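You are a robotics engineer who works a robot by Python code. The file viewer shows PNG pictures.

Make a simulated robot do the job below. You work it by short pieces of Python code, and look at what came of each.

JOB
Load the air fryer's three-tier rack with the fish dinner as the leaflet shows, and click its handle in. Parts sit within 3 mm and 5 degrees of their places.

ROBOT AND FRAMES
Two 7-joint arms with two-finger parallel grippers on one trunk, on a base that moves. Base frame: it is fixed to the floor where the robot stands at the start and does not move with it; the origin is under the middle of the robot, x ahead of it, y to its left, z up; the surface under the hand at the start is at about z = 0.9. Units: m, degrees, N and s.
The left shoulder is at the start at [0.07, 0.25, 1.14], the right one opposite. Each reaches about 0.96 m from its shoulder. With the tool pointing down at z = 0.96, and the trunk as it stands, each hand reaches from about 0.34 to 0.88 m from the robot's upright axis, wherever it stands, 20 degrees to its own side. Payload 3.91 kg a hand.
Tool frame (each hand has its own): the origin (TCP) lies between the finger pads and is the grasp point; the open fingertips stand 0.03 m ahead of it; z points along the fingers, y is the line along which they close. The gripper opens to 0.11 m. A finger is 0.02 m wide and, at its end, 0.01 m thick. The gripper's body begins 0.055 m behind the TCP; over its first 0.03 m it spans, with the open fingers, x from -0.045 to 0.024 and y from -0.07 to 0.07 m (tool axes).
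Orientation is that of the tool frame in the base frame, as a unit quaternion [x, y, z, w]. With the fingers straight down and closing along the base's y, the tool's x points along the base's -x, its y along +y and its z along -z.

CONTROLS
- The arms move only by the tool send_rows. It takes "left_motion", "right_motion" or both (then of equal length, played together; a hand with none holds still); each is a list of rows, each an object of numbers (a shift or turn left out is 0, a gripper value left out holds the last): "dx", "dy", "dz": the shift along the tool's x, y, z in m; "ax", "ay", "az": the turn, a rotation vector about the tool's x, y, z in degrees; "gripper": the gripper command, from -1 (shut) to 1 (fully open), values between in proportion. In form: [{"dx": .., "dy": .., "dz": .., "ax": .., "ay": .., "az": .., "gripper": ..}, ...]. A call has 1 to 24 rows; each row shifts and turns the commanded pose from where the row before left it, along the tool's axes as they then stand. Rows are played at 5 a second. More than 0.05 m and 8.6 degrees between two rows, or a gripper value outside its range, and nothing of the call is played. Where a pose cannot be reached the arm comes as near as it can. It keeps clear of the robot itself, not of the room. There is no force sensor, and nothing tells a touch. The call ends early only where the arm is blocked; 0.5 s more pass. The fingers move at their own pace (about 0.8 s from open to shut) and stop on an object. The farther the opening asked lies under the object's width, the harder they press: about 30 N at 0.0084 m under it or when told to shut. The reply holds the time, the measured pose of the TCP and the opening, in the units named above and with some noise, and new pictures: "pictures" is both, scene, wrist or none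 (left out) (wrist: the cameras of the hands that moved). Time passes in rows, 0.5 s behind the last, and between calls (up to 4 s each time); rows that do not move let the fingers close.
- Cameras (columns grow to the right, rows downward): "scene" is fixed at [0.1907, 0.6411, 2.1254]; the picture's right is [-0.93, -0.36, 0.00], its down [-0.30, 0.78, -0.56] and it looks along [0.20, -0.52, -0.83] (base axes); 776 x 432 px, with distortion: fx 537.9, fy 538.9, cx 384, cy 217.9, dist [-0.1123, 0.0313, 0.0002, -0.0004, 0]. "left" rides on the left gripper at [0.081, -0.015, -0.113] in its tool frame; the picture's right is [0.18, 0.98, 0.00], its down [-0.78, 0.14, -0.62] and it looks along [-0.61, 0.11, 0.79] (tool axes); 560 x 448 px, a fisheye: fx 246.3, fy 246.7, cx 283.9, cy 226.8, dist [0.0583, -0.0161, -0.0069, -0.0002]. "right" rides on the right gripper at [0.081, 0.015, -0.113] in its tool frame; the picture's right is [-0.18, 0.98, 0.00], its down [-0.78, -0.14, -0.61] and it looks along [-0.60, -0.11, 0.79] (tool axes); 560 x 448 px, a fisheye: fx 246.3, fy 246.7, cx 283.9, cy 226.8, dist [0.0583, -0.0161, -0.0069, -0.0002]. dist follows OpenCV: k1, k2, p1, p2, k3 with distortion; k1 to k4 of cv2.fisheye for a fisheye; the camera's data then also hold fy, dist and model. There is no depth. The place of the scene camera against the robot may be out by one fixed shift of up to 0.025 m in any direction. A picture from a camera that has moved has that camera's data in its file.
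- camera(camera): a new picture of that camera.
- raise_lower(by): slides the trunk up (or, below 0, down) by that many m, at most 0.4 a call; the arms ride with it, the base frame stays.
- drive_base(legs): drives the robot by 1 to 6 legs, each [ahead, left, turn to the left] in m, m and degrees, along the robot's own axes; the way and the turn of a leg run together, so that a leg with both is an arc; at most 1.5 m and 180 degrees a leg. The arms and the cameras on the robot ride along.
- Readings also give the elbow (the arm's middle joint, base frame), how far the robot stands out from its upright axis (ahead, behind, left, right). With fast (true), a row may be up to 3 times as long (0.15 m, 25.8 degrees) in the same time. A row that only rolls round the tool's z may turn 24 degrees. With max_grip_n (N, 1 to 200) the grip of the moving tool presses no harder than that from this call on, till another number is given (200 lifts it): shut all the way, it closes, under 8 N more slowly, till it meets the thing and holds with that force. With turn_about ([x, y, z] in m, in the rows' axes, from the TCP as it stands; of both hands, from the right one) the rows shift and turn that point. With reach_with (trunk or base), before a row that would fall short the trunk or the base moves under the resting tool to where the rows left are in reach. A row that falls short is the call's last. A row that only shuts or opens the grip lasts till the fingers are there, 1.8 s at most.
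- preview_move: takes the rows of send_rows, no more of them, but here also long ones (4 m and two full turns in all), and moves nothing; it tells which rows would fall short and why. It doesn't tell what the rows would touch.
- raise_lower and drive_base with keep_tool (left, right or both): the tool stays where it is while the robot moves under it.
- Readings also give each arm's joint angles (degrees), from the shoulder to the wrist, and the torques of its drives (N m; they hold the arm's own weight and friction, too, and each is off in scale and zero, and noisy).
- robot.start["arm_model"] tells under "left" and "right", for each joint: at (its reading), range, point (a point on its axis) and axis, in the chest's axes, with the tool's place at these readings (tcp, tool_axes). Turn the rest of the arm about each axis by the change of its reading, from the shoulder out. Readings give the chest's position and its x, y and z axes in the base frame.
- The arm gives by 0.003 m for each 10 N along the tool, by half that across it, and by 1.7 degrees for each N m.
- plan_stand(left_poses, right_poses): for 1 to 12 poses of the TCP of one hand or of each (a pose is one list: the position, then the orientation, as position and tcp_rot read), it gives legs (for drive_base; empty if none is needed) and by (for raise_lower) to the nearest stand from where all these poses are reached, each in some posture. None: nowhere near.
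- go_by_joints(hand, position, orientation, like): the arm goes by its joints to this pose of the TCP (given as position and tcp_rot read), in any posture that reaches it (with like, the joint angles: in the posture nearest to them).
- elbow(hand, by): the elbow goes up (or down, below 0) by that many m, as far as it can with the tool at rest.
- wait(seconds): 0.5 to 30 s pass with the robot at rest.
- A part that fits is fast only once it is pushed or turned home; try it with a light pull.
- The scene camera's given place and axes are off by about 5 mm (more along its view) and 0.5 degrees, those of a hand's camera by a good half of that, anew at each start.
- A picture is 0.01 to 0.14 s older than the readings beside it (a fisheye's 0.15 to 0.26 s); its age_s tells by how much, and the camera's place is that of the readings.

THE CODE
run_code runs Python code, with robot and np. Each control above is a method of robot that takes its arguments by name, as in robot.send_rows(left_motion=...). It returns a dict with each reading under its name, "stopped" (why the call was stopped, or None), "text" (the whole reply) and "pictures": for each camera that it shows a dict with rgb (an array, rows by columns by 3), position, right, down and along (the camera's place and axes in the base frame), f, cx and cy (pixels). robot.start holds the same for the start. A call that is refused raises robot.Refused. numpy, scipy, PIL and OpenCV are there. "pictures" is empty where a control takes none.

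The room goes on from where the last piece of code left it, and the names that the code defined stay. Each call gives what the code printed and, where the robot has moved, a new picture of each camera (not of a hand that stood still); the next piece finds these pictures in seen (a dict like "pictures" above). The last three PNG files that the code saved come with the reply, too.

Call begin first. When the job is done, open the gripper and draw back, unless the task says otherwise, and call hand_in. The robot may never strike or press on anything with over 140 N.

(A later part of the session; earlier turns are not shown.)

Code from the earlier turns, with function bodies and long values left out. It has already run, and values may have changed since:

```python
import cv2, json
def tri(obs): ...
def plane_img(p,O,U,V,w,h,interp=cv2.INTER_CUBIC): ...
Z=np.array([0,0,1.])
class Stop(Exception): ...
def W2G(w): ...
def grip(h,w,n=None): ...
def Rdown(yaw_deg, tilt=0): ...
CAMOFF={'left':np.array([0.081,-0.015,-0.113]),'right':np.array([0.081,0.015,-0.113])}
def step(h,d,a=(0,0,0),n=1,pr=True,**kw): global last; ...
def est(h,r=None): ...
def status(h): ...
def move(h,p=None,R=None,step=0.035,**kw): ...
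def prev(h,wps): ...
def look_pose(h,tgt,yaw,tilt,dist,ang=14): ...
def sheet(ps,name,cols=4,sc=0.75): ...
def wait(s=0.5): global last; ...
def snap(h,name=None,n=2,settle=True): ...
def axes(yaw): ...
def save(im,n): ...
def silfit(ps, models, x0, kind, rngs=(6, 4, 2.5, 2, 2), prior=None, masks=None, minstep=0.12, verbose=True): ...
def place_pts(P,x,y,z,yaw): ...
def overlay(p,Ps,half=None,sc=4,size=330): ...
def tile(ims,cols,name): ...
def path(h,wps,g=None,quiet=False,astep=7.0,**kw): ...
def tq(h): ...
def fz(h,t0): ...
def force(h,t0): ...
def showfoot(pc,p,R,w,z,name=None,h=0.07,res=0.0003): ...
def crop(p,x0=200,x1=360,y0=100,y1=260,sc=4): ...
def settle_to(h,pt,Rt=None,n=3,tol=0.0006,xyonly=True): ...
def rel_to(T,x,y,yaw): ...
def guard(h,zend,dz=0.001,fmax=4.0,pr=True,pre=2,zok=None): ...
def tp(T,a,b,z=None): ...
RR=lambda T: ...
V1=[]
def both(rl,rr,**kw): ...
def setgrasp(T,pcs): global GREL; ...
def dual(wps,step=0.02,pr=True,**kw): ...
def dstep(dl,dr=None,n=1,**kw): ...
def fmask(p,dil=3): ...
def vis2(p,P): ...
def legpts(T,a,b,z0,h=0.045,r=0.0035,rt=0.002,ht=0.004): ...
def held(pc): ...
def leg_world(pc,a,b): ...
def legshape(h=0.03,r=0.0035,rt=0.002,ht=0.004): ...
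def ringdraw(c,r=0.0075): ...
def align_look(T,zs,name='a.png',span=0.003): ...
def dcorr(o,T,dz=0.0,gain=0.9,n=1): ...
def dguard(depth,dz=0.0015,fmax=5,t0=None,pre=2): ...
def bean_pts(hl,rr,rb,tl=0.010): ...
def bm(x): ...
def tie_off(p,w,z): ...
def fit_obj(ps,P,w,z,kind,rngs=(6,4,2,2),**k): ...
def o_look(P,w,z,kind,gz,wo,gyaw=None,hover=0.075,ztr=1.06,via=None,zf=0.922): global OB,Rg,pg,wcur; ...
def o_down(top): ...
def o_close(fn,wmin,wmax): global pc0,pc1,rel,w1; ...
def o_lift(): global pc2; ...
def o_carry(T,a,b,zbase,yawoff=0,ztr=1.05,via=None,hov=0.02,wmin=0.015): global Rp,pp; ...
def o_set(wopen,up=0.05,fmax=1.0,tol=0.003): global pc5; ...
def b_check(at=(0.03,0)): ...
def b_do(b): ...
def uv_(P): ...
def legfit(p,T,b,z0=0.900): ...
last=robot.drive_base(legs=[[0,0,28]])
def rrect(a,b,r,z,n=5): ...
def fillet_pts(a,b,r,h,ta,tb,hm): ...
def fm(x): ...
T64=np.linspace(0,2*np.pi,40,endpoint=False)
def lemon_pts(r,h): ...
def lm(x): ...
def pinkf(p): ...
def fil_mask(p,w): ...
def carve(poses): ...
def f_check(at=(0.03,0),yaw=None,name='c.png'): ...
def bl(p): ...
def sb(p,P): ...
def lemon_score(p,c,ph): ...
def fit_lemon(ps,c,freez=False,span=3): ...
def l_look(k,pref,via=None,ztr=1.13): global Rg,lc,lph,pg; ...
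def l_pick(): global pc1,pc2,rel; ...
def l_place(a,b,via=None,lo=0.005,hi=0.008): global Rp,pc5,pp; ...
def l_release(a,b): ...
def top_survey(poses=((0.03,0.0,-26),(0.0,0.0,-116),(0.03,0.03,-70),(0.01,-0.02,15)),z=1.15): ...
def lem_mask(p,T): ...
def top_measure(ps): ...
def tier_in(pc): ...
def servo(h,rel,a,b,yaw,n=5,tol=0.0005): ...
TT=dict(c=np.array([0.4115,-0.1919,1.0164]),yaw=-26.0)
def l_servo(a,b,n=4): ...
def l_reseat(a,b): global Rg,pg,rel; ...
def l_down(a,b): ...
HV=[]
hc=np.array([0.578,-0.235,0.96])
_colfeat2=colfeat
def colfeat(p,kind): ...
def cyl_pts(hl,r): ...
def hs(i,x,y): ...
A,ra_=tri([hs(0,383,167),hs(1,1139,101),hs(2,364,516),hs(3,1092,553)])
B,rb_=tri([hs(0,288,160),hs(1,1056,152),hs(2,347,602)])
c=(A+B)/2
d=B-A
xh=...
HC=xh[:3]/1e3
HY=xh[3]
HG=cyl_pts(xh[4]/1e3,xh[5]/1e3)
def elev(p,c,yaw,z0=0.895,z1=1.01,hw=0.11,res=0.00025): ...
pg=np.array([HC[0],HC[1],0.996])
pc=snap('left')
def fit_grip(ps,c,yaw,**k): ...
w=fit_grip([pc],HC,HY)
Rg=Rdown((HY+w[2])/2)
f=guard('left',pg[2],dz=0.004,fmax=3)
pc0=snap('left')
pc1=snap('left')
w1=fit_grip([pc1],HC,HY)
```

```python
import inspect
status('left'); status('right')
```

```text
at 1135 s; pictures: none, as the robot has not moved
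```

```python
print(status('left')); print(status('right'))
t0=tq('left')
for i in range(5):
    step('left',[0,0,0.002],pr=False); print(np.round(est('left')[0],4),np.round(force('left',t0),1),round(fz('left',t0),1))
pa=snap('left'); pr_=snap('right')
save(tile([pc1['rgb'],pa['rgb'],pr_['rgb']],2) if False else np.hstack([pc1['rgb'],pa['rgb'],pr_['rgb']]),'a.png') if False else None
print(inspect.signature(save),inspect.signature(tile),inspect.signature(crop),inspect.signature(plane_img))
from PIL import Image
Image.fromarray(np.hstack([pc1['rgb'],pa['rgb'],pr_['rgb']])).save('a.png')
```

```text
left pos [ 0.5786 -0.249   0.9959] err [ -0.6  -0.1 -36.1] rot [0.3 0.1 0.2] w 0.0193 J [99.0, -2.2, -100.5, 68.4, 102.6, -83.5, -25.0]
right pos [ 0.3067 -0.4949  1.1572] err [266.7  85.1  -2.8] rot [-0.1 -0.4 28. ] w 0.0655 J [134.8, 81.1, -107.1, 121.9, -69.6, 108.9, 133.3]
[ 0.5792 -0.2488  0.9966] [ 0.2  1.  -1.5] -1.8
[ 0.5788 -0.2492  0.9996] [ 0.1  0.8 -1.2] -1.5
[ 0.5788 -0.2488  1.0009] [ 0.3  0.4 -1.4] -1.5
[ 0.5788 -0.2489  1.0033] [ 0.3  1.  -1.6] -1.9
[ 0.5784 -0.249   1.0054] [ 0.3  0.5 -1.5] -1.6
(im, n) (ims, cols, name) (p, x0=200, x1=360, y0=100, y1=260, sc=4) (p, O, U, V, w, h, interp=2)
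at 1139 s; pictures: scene, left, a.png
```

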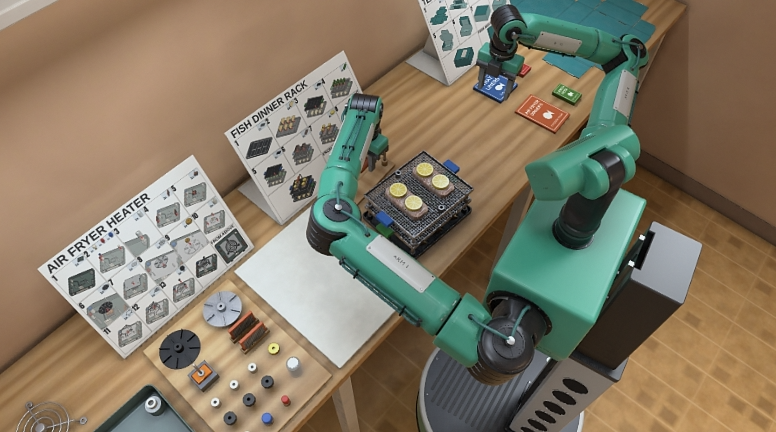

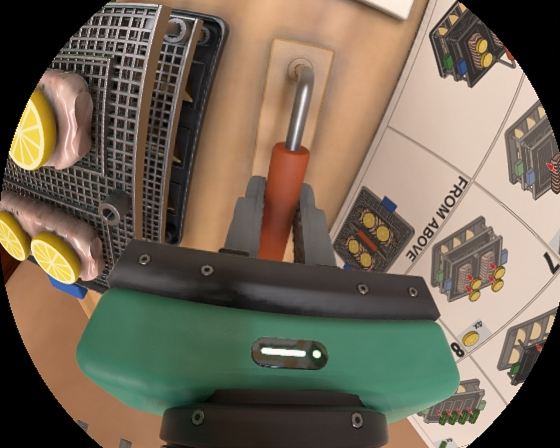

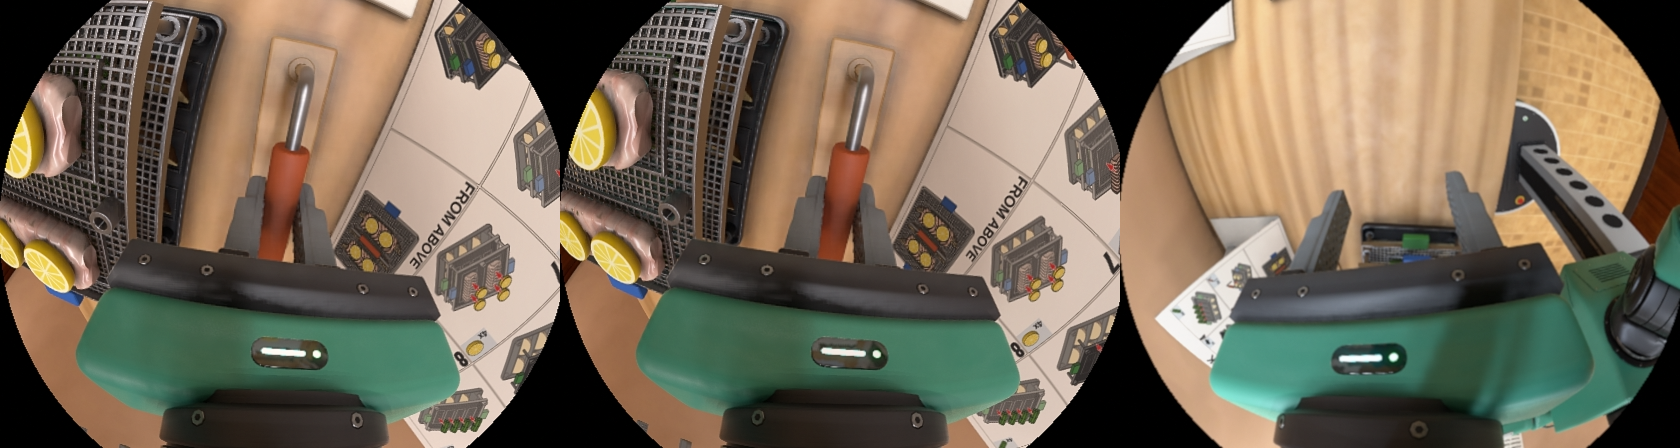

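```python
for i in range(5):
    step('left',[0,0,0.005],pr=False); print(np.round(est('left')[0],4),np.round(force('left',t0),1),round(fz('left',t0),1))
pb=snap('left')
Image.fromarray(np.hstack([crop(p,240,360,20,200,4) for p in (pc1,pa,pb)])).save('a.png')
```

```text
[ 0.5787 -0.2487  1.0104] [-0.3  1.1 -1. ] -1.4
[ 0.5791 -0.2493  1.0152] [ 0.1  0.3 -2.1] -2.2
[ 0.5788 -0.2496  1.0217] [ 0.5  0.5 -1.4] -1.4
[ 0.5788 -0.2494  1.0264] [ 0.2  0.6 -1.5] -1.7
[ 0.5795 -0.2491  1.0309] [-0.2  0.6 -0.7] -0.8
at 1142 s; pictures: scene, left, a.png
```

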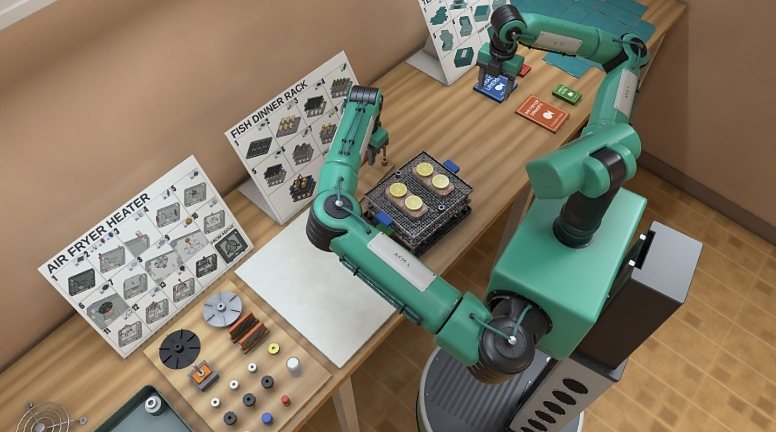

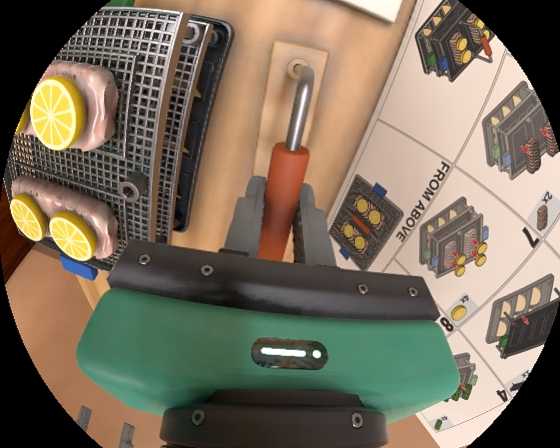

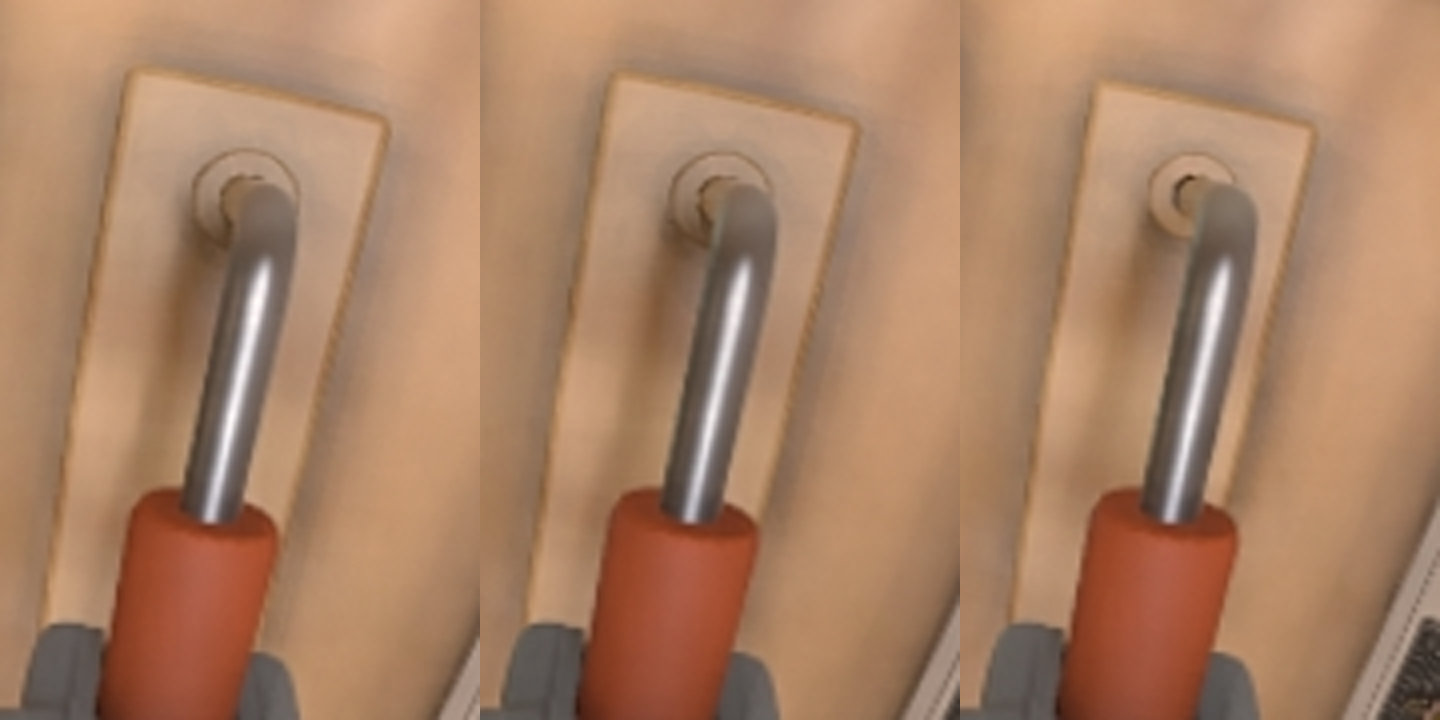

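```python
p0,R0=est('left')
print(prev('left',[(np.array([p0[0],p0[1],1.17]),R0)])['text'][:400])
path('left',[(np.array([p0[0],p0[1],1.06]),R0,0.01),(np.array([p0[0],p0[1],1.17]),R0,0.025)])
pc2=snap('left')
print(CAMOFF)
print(last['left_elbow'] if 'left_elbow' in last else [k for k in last])
```

```text
every row is in reach
every row is in reach
left pos [ 0.5796 -0.2497  1.1687] err [ 0.1 -0.7 -1.3] rot [-0.   0.  -0.1] w 0.0193 J [110.9, -4.0, -93.1, 60.3, 110.5, -96.6, -29.1]
{'left': array([ 0.081, -0.015, -0.113]), 'right': array([ 0.081,  0.015, -0.113])}
[0.4747, 0.1088, 1.3118]
at 1145 s; pictures: scene, left
```

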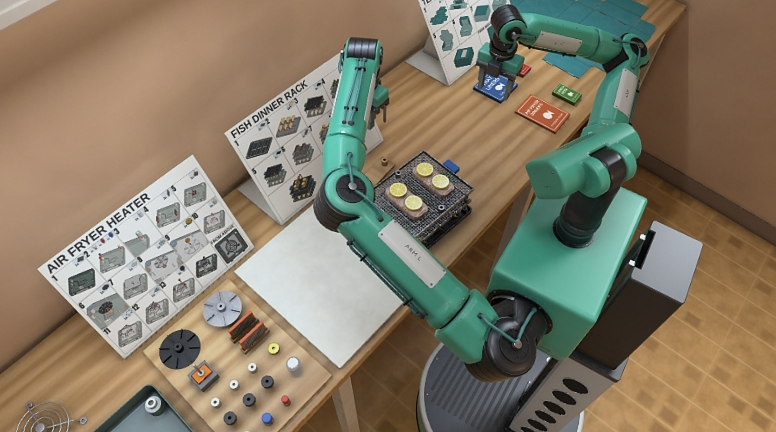

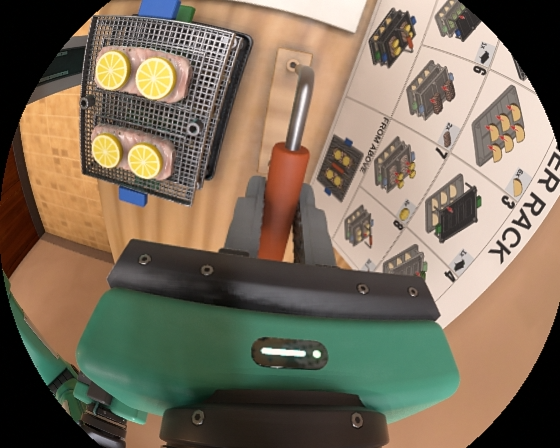

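```python
u_,v_=axes(TT['yaw'])
P1=tp(TT,0,0,1.17); R1=Rdown(TT['yaw'])
r=prev('left',[(P1,R1),(tp(TT,0,0,1.085),R1)])
if 'every row' in r['text']:
    move('left',P1,R1,step=0.02)
for tilt,dist in ((45,0.25),(55,0.25),(60,0.25),(50,0.22)):
    p,R=look_pose('right',tp(TT,0,0,1.05),64,tilt,dist)
    print(tilt,dist,np.round(p,3),np.round(rel_to(TT,p[0],p[1],0),0),np.round(p+R.apply(CAMOFF['right']),3)); prev('right',[(p,R)])
```

```text
every row is in reach
left pos [ 0.4104 -0.19    1.1721] err [-1.1  1.9  2.1] rot [ 0.   0.1 -0.1] w 0.0193 J [124.7, 5.5, -97.6, 96.9, 124.0, -82.7, 72.7]
45 0.25 [ 0.391 -0.268  1.156] [ 15. -77.  26.] [ 0.318 -0.385  1.179]
every row is in reach
55 0.25 [ 0.384 -0.283  1.141] [ 15. -94.  26.] [ 0.309 -0.402  1.14 ]
every row is in reach
60 0.25 [ 0.38  -0.29   1.133] [  15. -102.   26.] [ 0.306 -0.408  1.119]
every row is in reach
50 0.22 [ 0.399 -0.252  1.136] [ 15. -59.  26.] [ 0.325 -0.37   1.146]
every row is in reach
at 1148 s; pictures: scene, left
```

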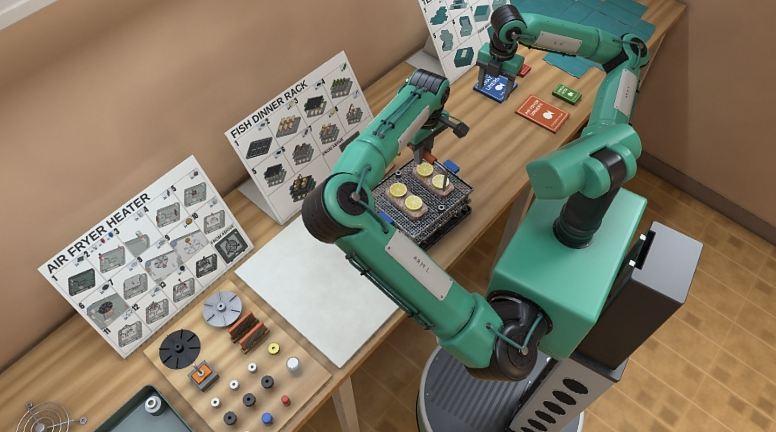

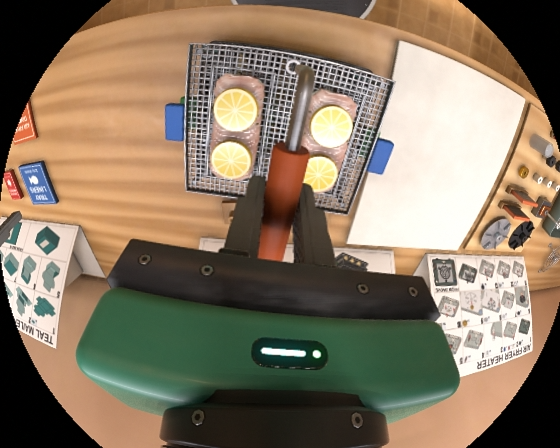

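```python
p,R=look_pose('right',tp(TT,0,0,1.05),64,55,0.30)
print(np.round(p,3),rel_to(TT,p[0],p[1],0))
p0,R0=est('right')
pm=p-v_*0.10+np.array([0,0,0.0])
r=prev('right',[(pm,R),(p,R)])
if 'every row' in r['text']:
    path('right',[(pm,R,0.03),(p,R,0.02)],g=W2G(0.02))
pr1=snap('right'); pl1=snap('left')
```

```text
[ 0.363 -0.325  1.159] [  15.        -141.0502556   26.       ]
every row is in reach
right pos [ 0.3631 -0.3241  1.1585] err [-0.   1.2 -0.5] rot [0.  0.1 0.2] w 0.0196 J [121.7, 84.6, -105.7, 131.5, -47.8, 52.2, 143.7]
at 1154 s; pictures: scene, right
```

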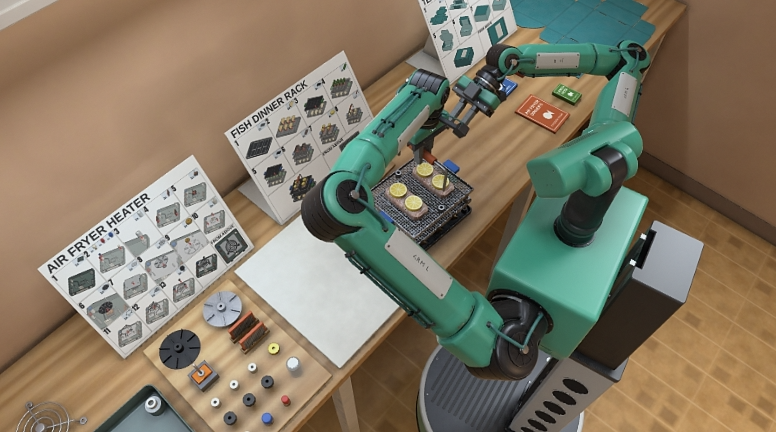

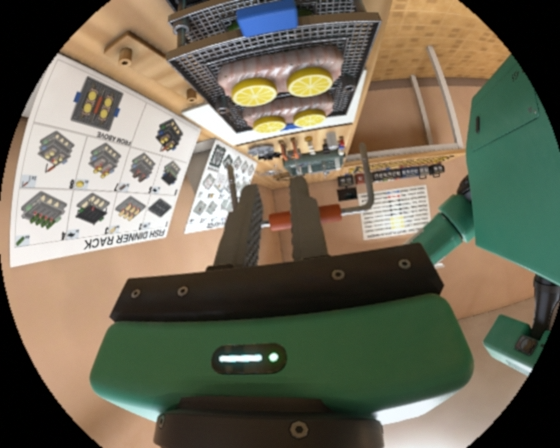

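```python
save(elev(pr1,TT['c'],TT['yaw'],0.99,1.19,hw=0.12,res=0.0002),'a.png')
print(pl1['tcp'],rel_to(TT,*pl1['tcp'][:2],0))
im=crop(pr1,200,400,60,240,6)[::-1,::-1]
save(np.ascontiguousarray(im),'b.png')
```

```text
[ 0.41055445 -0.1904302   1.1721904 ] [-1.49417319  0.90654146 26.        ]
at 1154 s; pictures: a.png, b.png
```

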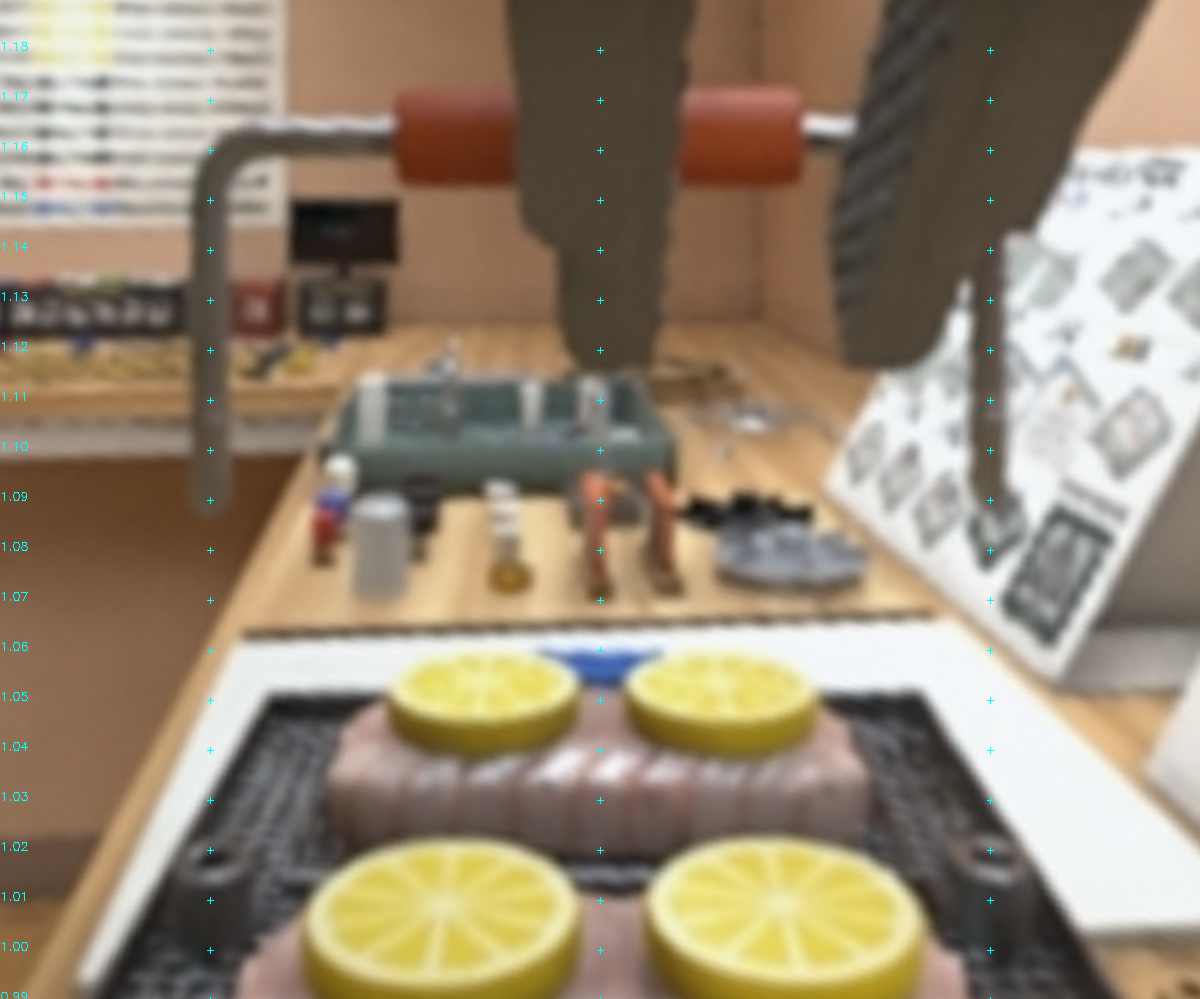

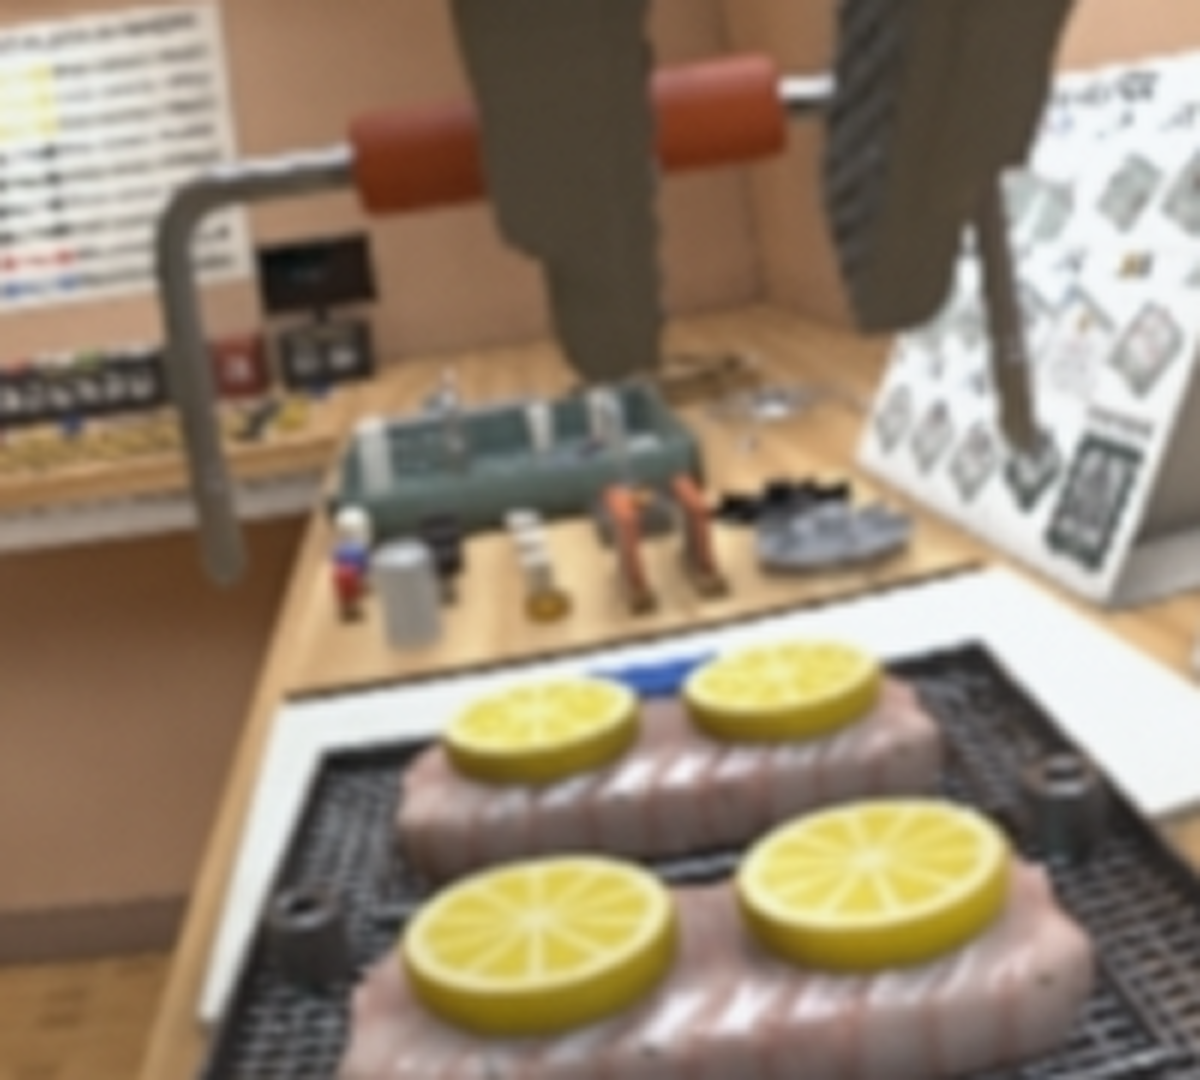

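```python
P2=tp(TT,-0.0012,0,1.108)
move('left',tp(TT,-0.0012,0,1.125),R1,step=0.015)
move('left',P2,R1,step=0.006)
pl2=settle_to('left',P2,R1)
pl2=snap('left'); pr2=snap('right')
print(pl2['tcp'],rel_to(TT,*pl2['tcp'][:2],0),np.degrees((pl2['rot']*R1.inv()).as_rotvec()))
save(elev(pr2,TT['c'],TT['yaw'],0.99,1.12,hw=0.11,res=0.00016),'a.png')
save(crop(pl2,250,350,30,130,9),'b.png')
```

```text
left pos [ 0.4097 -0.192   1.1241] err [-0.7 -0.6 -0.9] rot [ 0.3 -0.3  0.2] w 0.0193 J [121.3, 4.5, -100.6, 100.0, 119.5, -78.3, 75.7]
left pos [ 0.4104 -0.1905  1.1075] err [ 0.   0.9 -0.5] rot [-0.4  0.1 -0.2] w 0.0193 J [120.3, 4.8, -101.7, 101.2, 118.5, -76.3, 75.6]
[ 0.40975964 -0.1909891   1.10895892] [-1.96354204  0.05578644 26.        ] [-0.43279959  0.08176162 -0.2159598 ]
at 1157 s; pictures: scene, left, a.png, b.png
```

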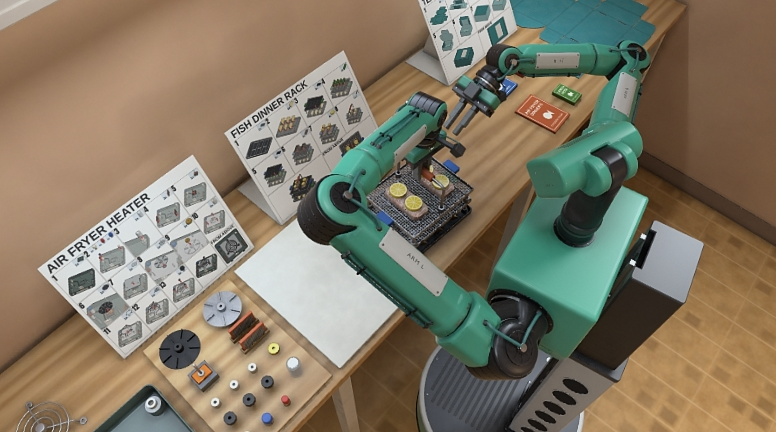

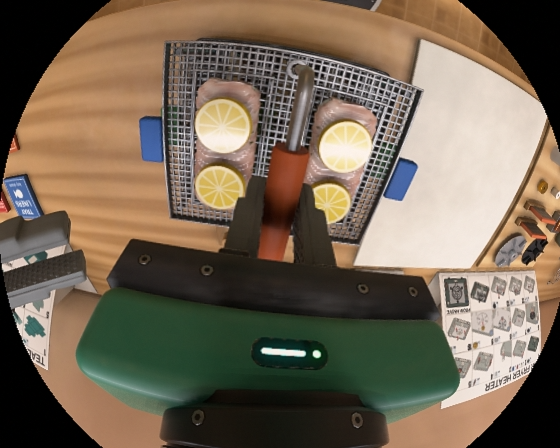

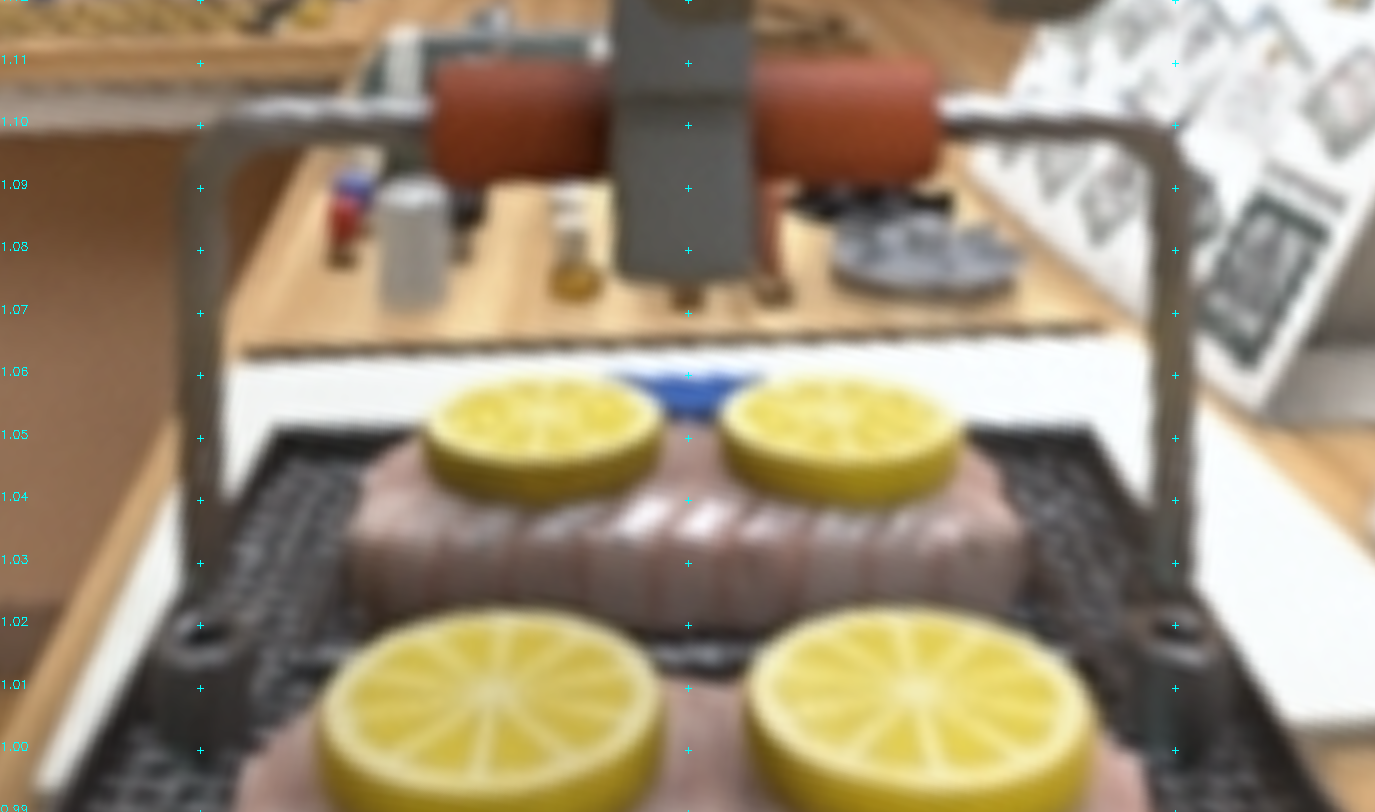

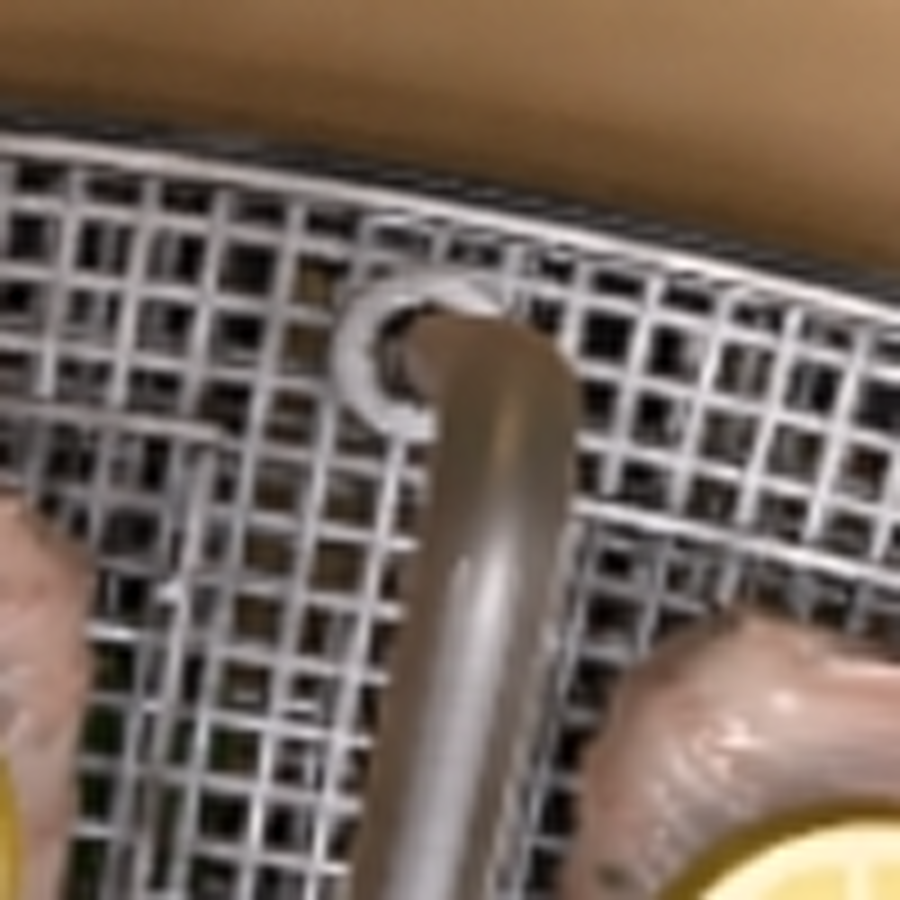

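```python
def toolplane(p,depth,cx=0.078,hw=0.014,res=0.00005):
    R=p['rot']; ex=R.apply([1,0,0]); ey=R.apply([0,1,0]); O=p['tcp']+R.apply([cx+hw,-hw,depth])
    n=int(round(2*hw/res)); im=plane_img(p,O,ey*res,-ex*res,n,n).copy()
    for r in (0.004,0.0075): cv2.circle(im,(n//2,n//2),int(round(r/res)),(0,255,255),1)
    for k in range(-12,13,2):
        cv2.line(im,(n//2+int(k*0.001/res),n//2-3),(n//2+int(k*0.001/res),n//2+3),(0,255,0),1); cv2.line(im,(n//2-3,n//2+int(k*0.001/res)),(n//2+3,n//2+int(k*0.001/res)),(0,255,0),1)
    return im
ims=[toolplane(p,p['tcp'][2]-z) for p,z in ((pc1,0.935),(pb,0.935),(pl2,1.0164))]
save(np.hstack(ims),'a.png')
```

```text
at 1157 s; pictures: a.png
```

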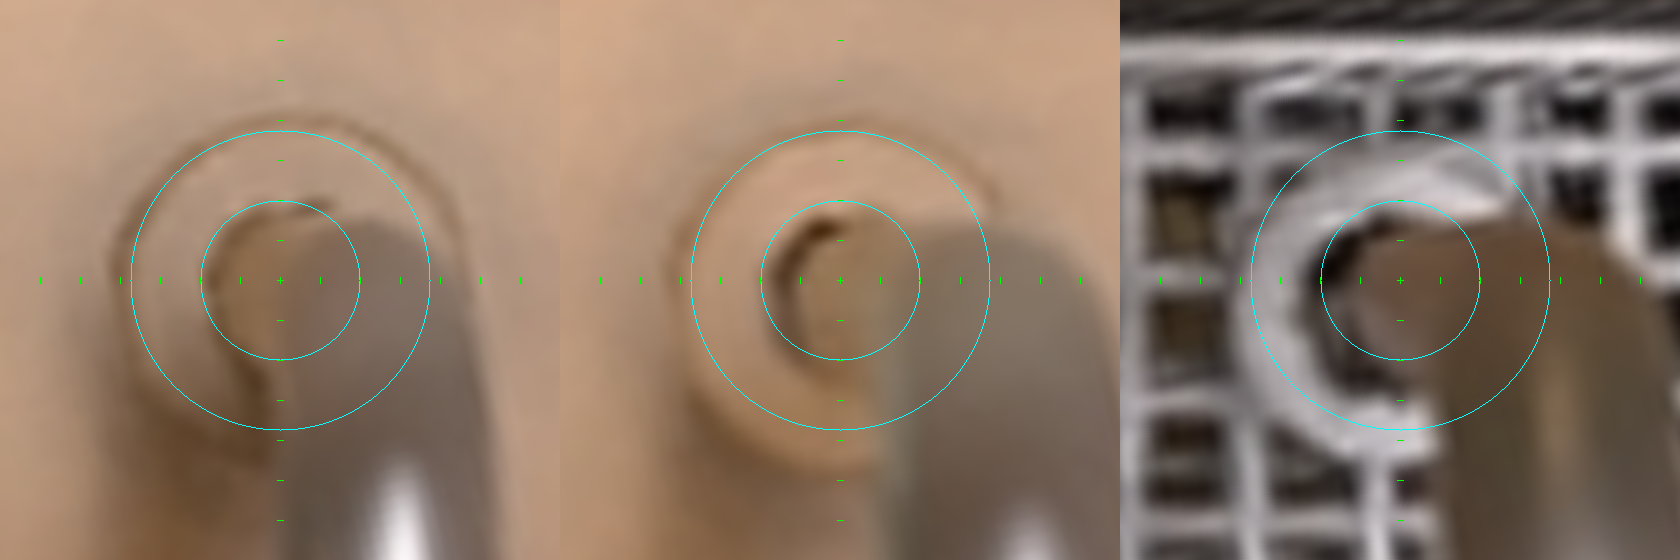

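```python
step('left',-0.0008*v_+0.0005*u_+np.array([0,0,-0.003]))
pl3=snap('left'); pr3=snap('right')
print(pl3['tcp'],rel_to(TT,*pl3['tcp'][:2],0),np.degrees((pl3['rot']*R1.inv()).as_rotvec()))
save(np.hstack([toolplane(p,p['tcp'][2]-z) for p,z in ((pc1,0.935),(pl2,1.0164),(pl3,1.0164))]),'a.png')
save(elev(pr3,TT['c'],TT['yaw'],0.99,1.12,hw=0.11,res=0.00016),'b.png')
```

```text
[ 0.1 -0.9 -3. ] (0, 0, 0) -> [ 0.2 -2.4 -3.2] [ 0.11 -0.03  0.  ] [120.0, 4.5, -101.9, 101.0, 118.3, -76.1, 75.7] [0.0034, -0.0018, 1.1778]
[ 0.41041208 -0.19184026  1.10588431] [-1.00400646 -0.42321929 26.        ] [-0.42626572  0.08255296 -0.30056723]
at 1159 s; pictures: scene, left, a.png, b.png
```

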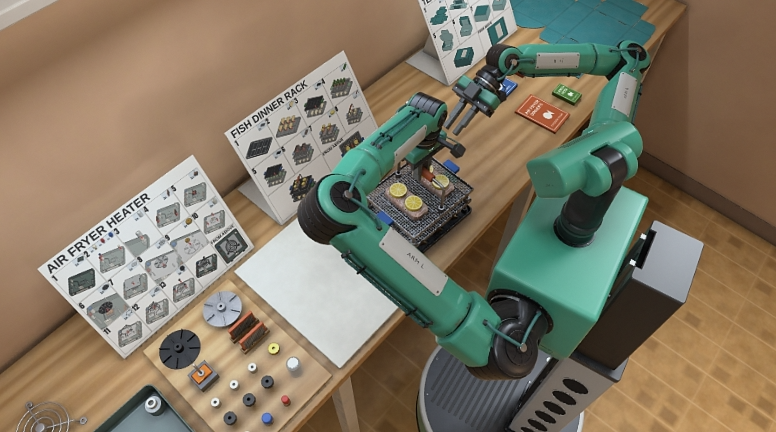

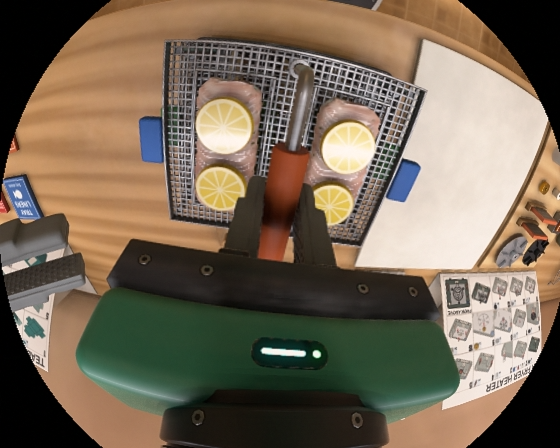

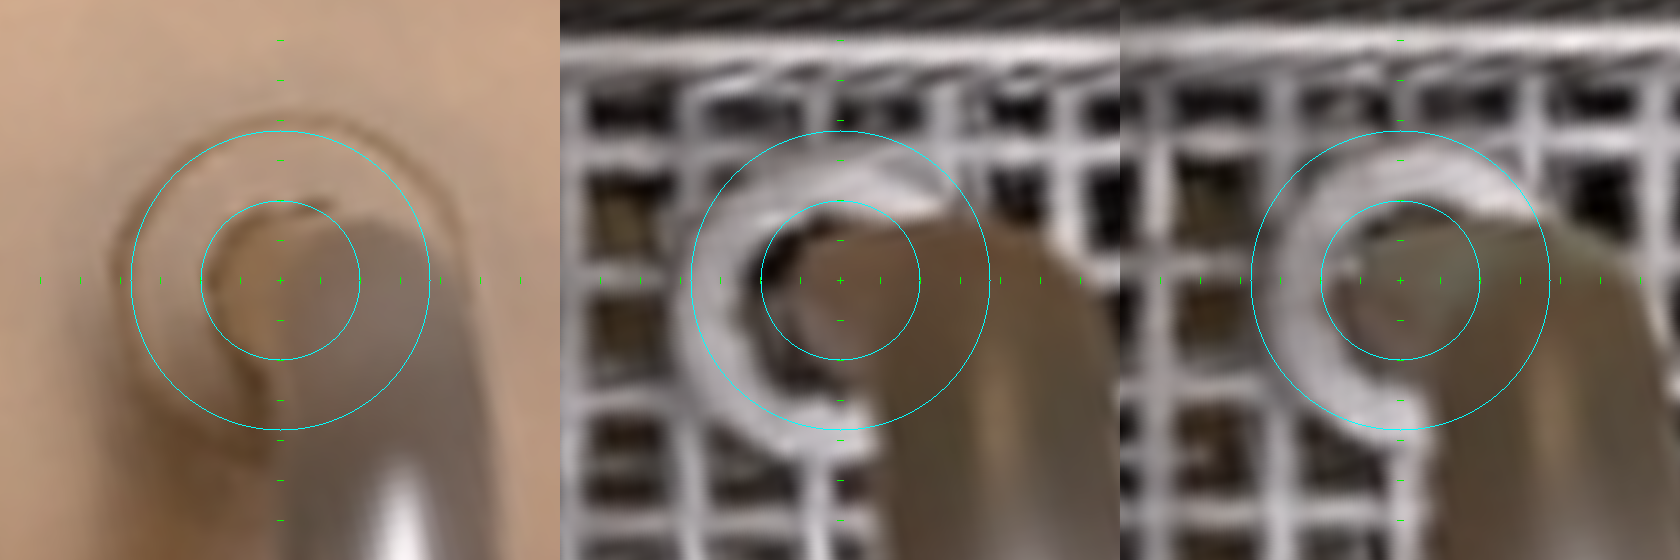

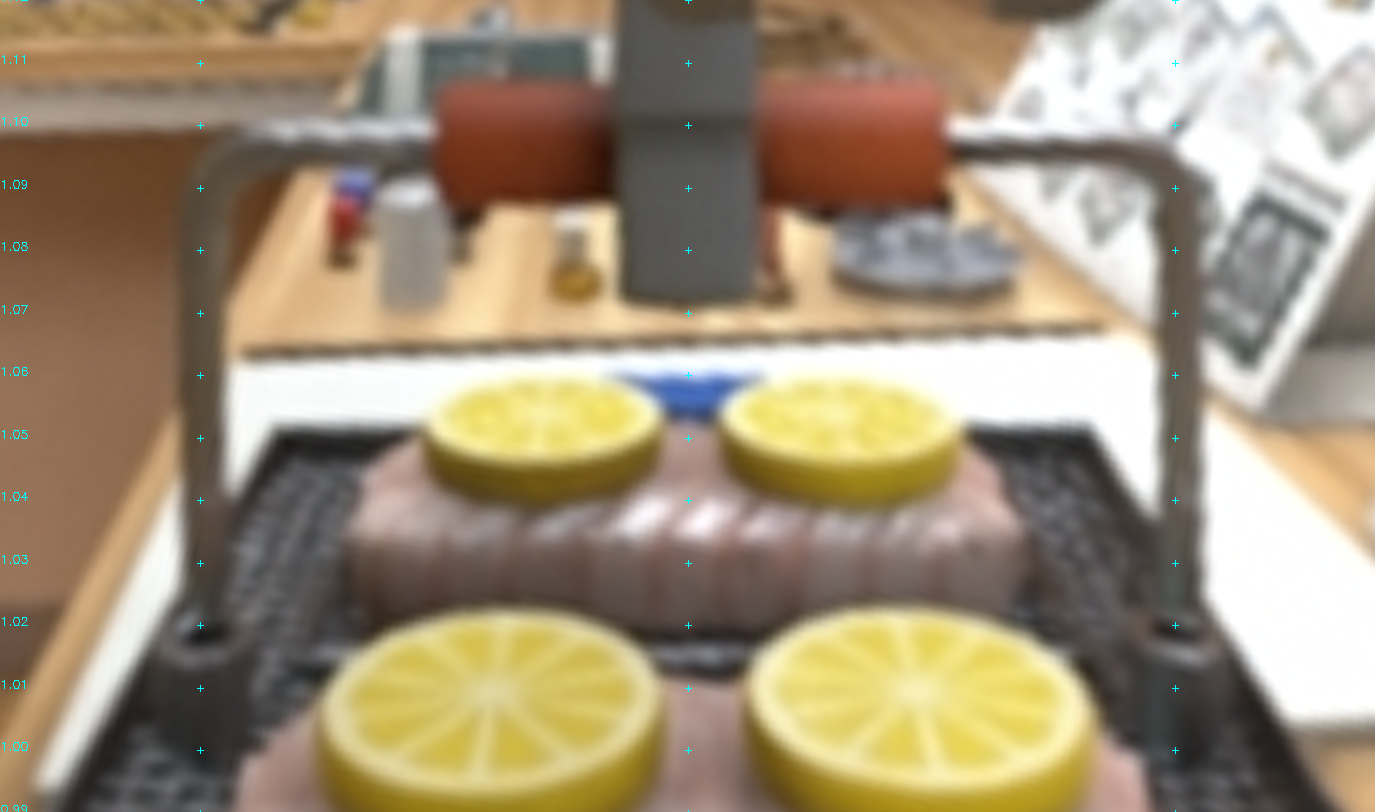

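```python
step('left',0.0008*v_,(0,0,0.25))
pl4=snap('left')
print(pl4['tcp'],rel_to(TT,*pl4['tcp'][:2],0),np.degrees((pl4['rot']*R1.inv()).as_rotvec()))
save(np.hstack([toolplane(p,p['tcp'][2]-z) for p,z in ((pc1,0.935),(pl3,1.0164),(pl4,1.0164))]),'a.png')
```

```text
[0.4 0.7 0. ] (0, 0, 0.25) -> [ 0.5 -0.2  0.3] [0.25 0.06 0.7 ] [120.1, 4.7, -101.9, 101.1, 118.4, -76.2, 76.1] [0.0033, -0.0017, 1.1778]
[ 0.41100169 -0.19130783  1.10576103] [-0.70746936  0.31378863 26.        ] [-0.2763945   0.15038908  0.31266272]
at 1160 s; pictures: scene, a.png
```

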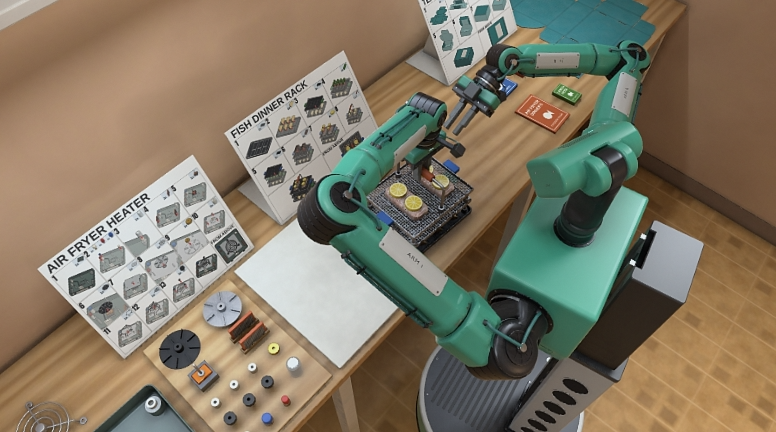

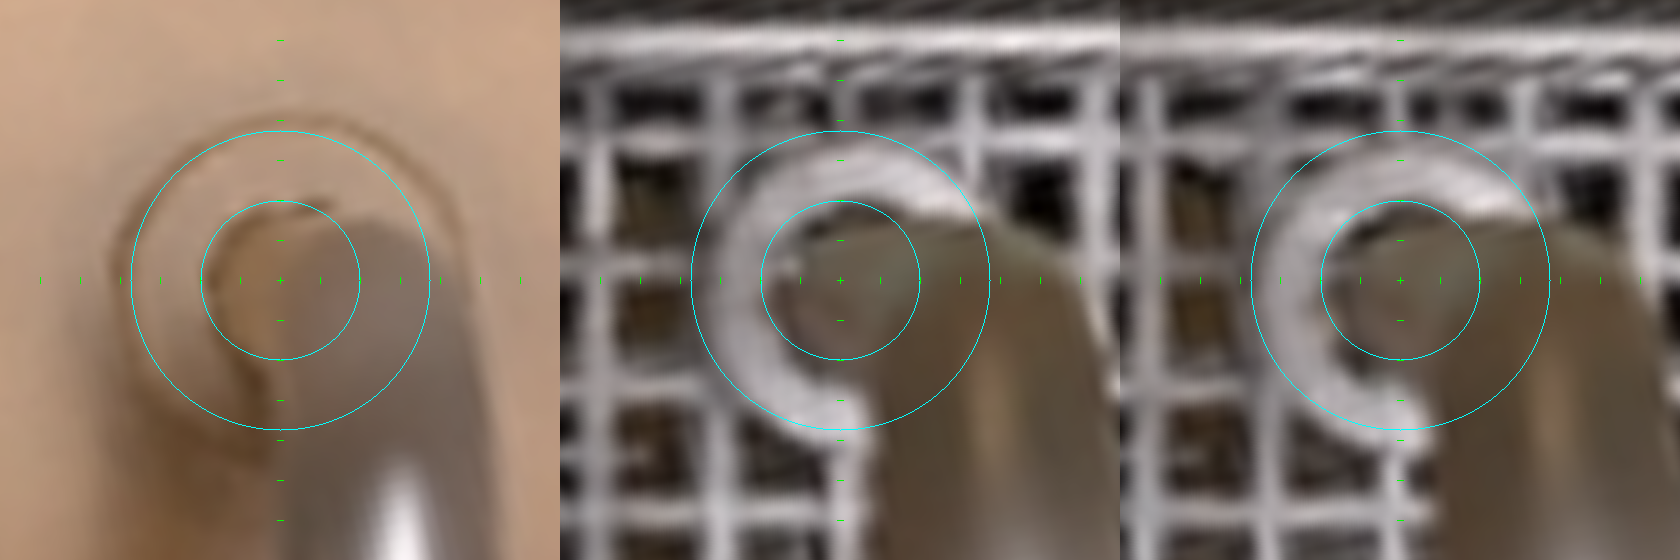

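```python
step('left',[0,0,-0.001],pr=False); t0=tq('left')
f=guard('left',1.094,dz=0.001,fmax=6,pre=1)
print(np.round(force('left',t0),1))
pl5=snap('left'); pr5=snap('right')
print(pl5['tcp'],rel_to(TT,*pl5['tcp'][:2],0),np.degrees((pl5['rot']*R1.inv()).as_rotvec()))
save(elev(pr5,TT['c'],TT['yaw'],0.99,1.12,hw=0.11,res=0.00016),'b.png')
```

```text
guard 1103.5/1103.9:0.0 1102.5/1102.4:-0.6 1101.5/1102.2:-0.1 1100.5/1100.7:-1.4 1099.5/1099.1:-0.4 1098.5/1099.0:-0.7 1097.5/1098.1:-0.3 1096.5/1097.1:-0.5 1095.5/1095.4:-0.4 1094.5/1095.3:-0.2 1094.0/1094.0:-0.5
[-0.2 -0.6 -0.5]
[ 0.41159834 -0.19129908  1.09447781] [-0.17504265  0.58321024 26.        ] [-0.29775548  0.20088001  0.32638979]
at 1166 s; pictures: scene, left, b.png
```

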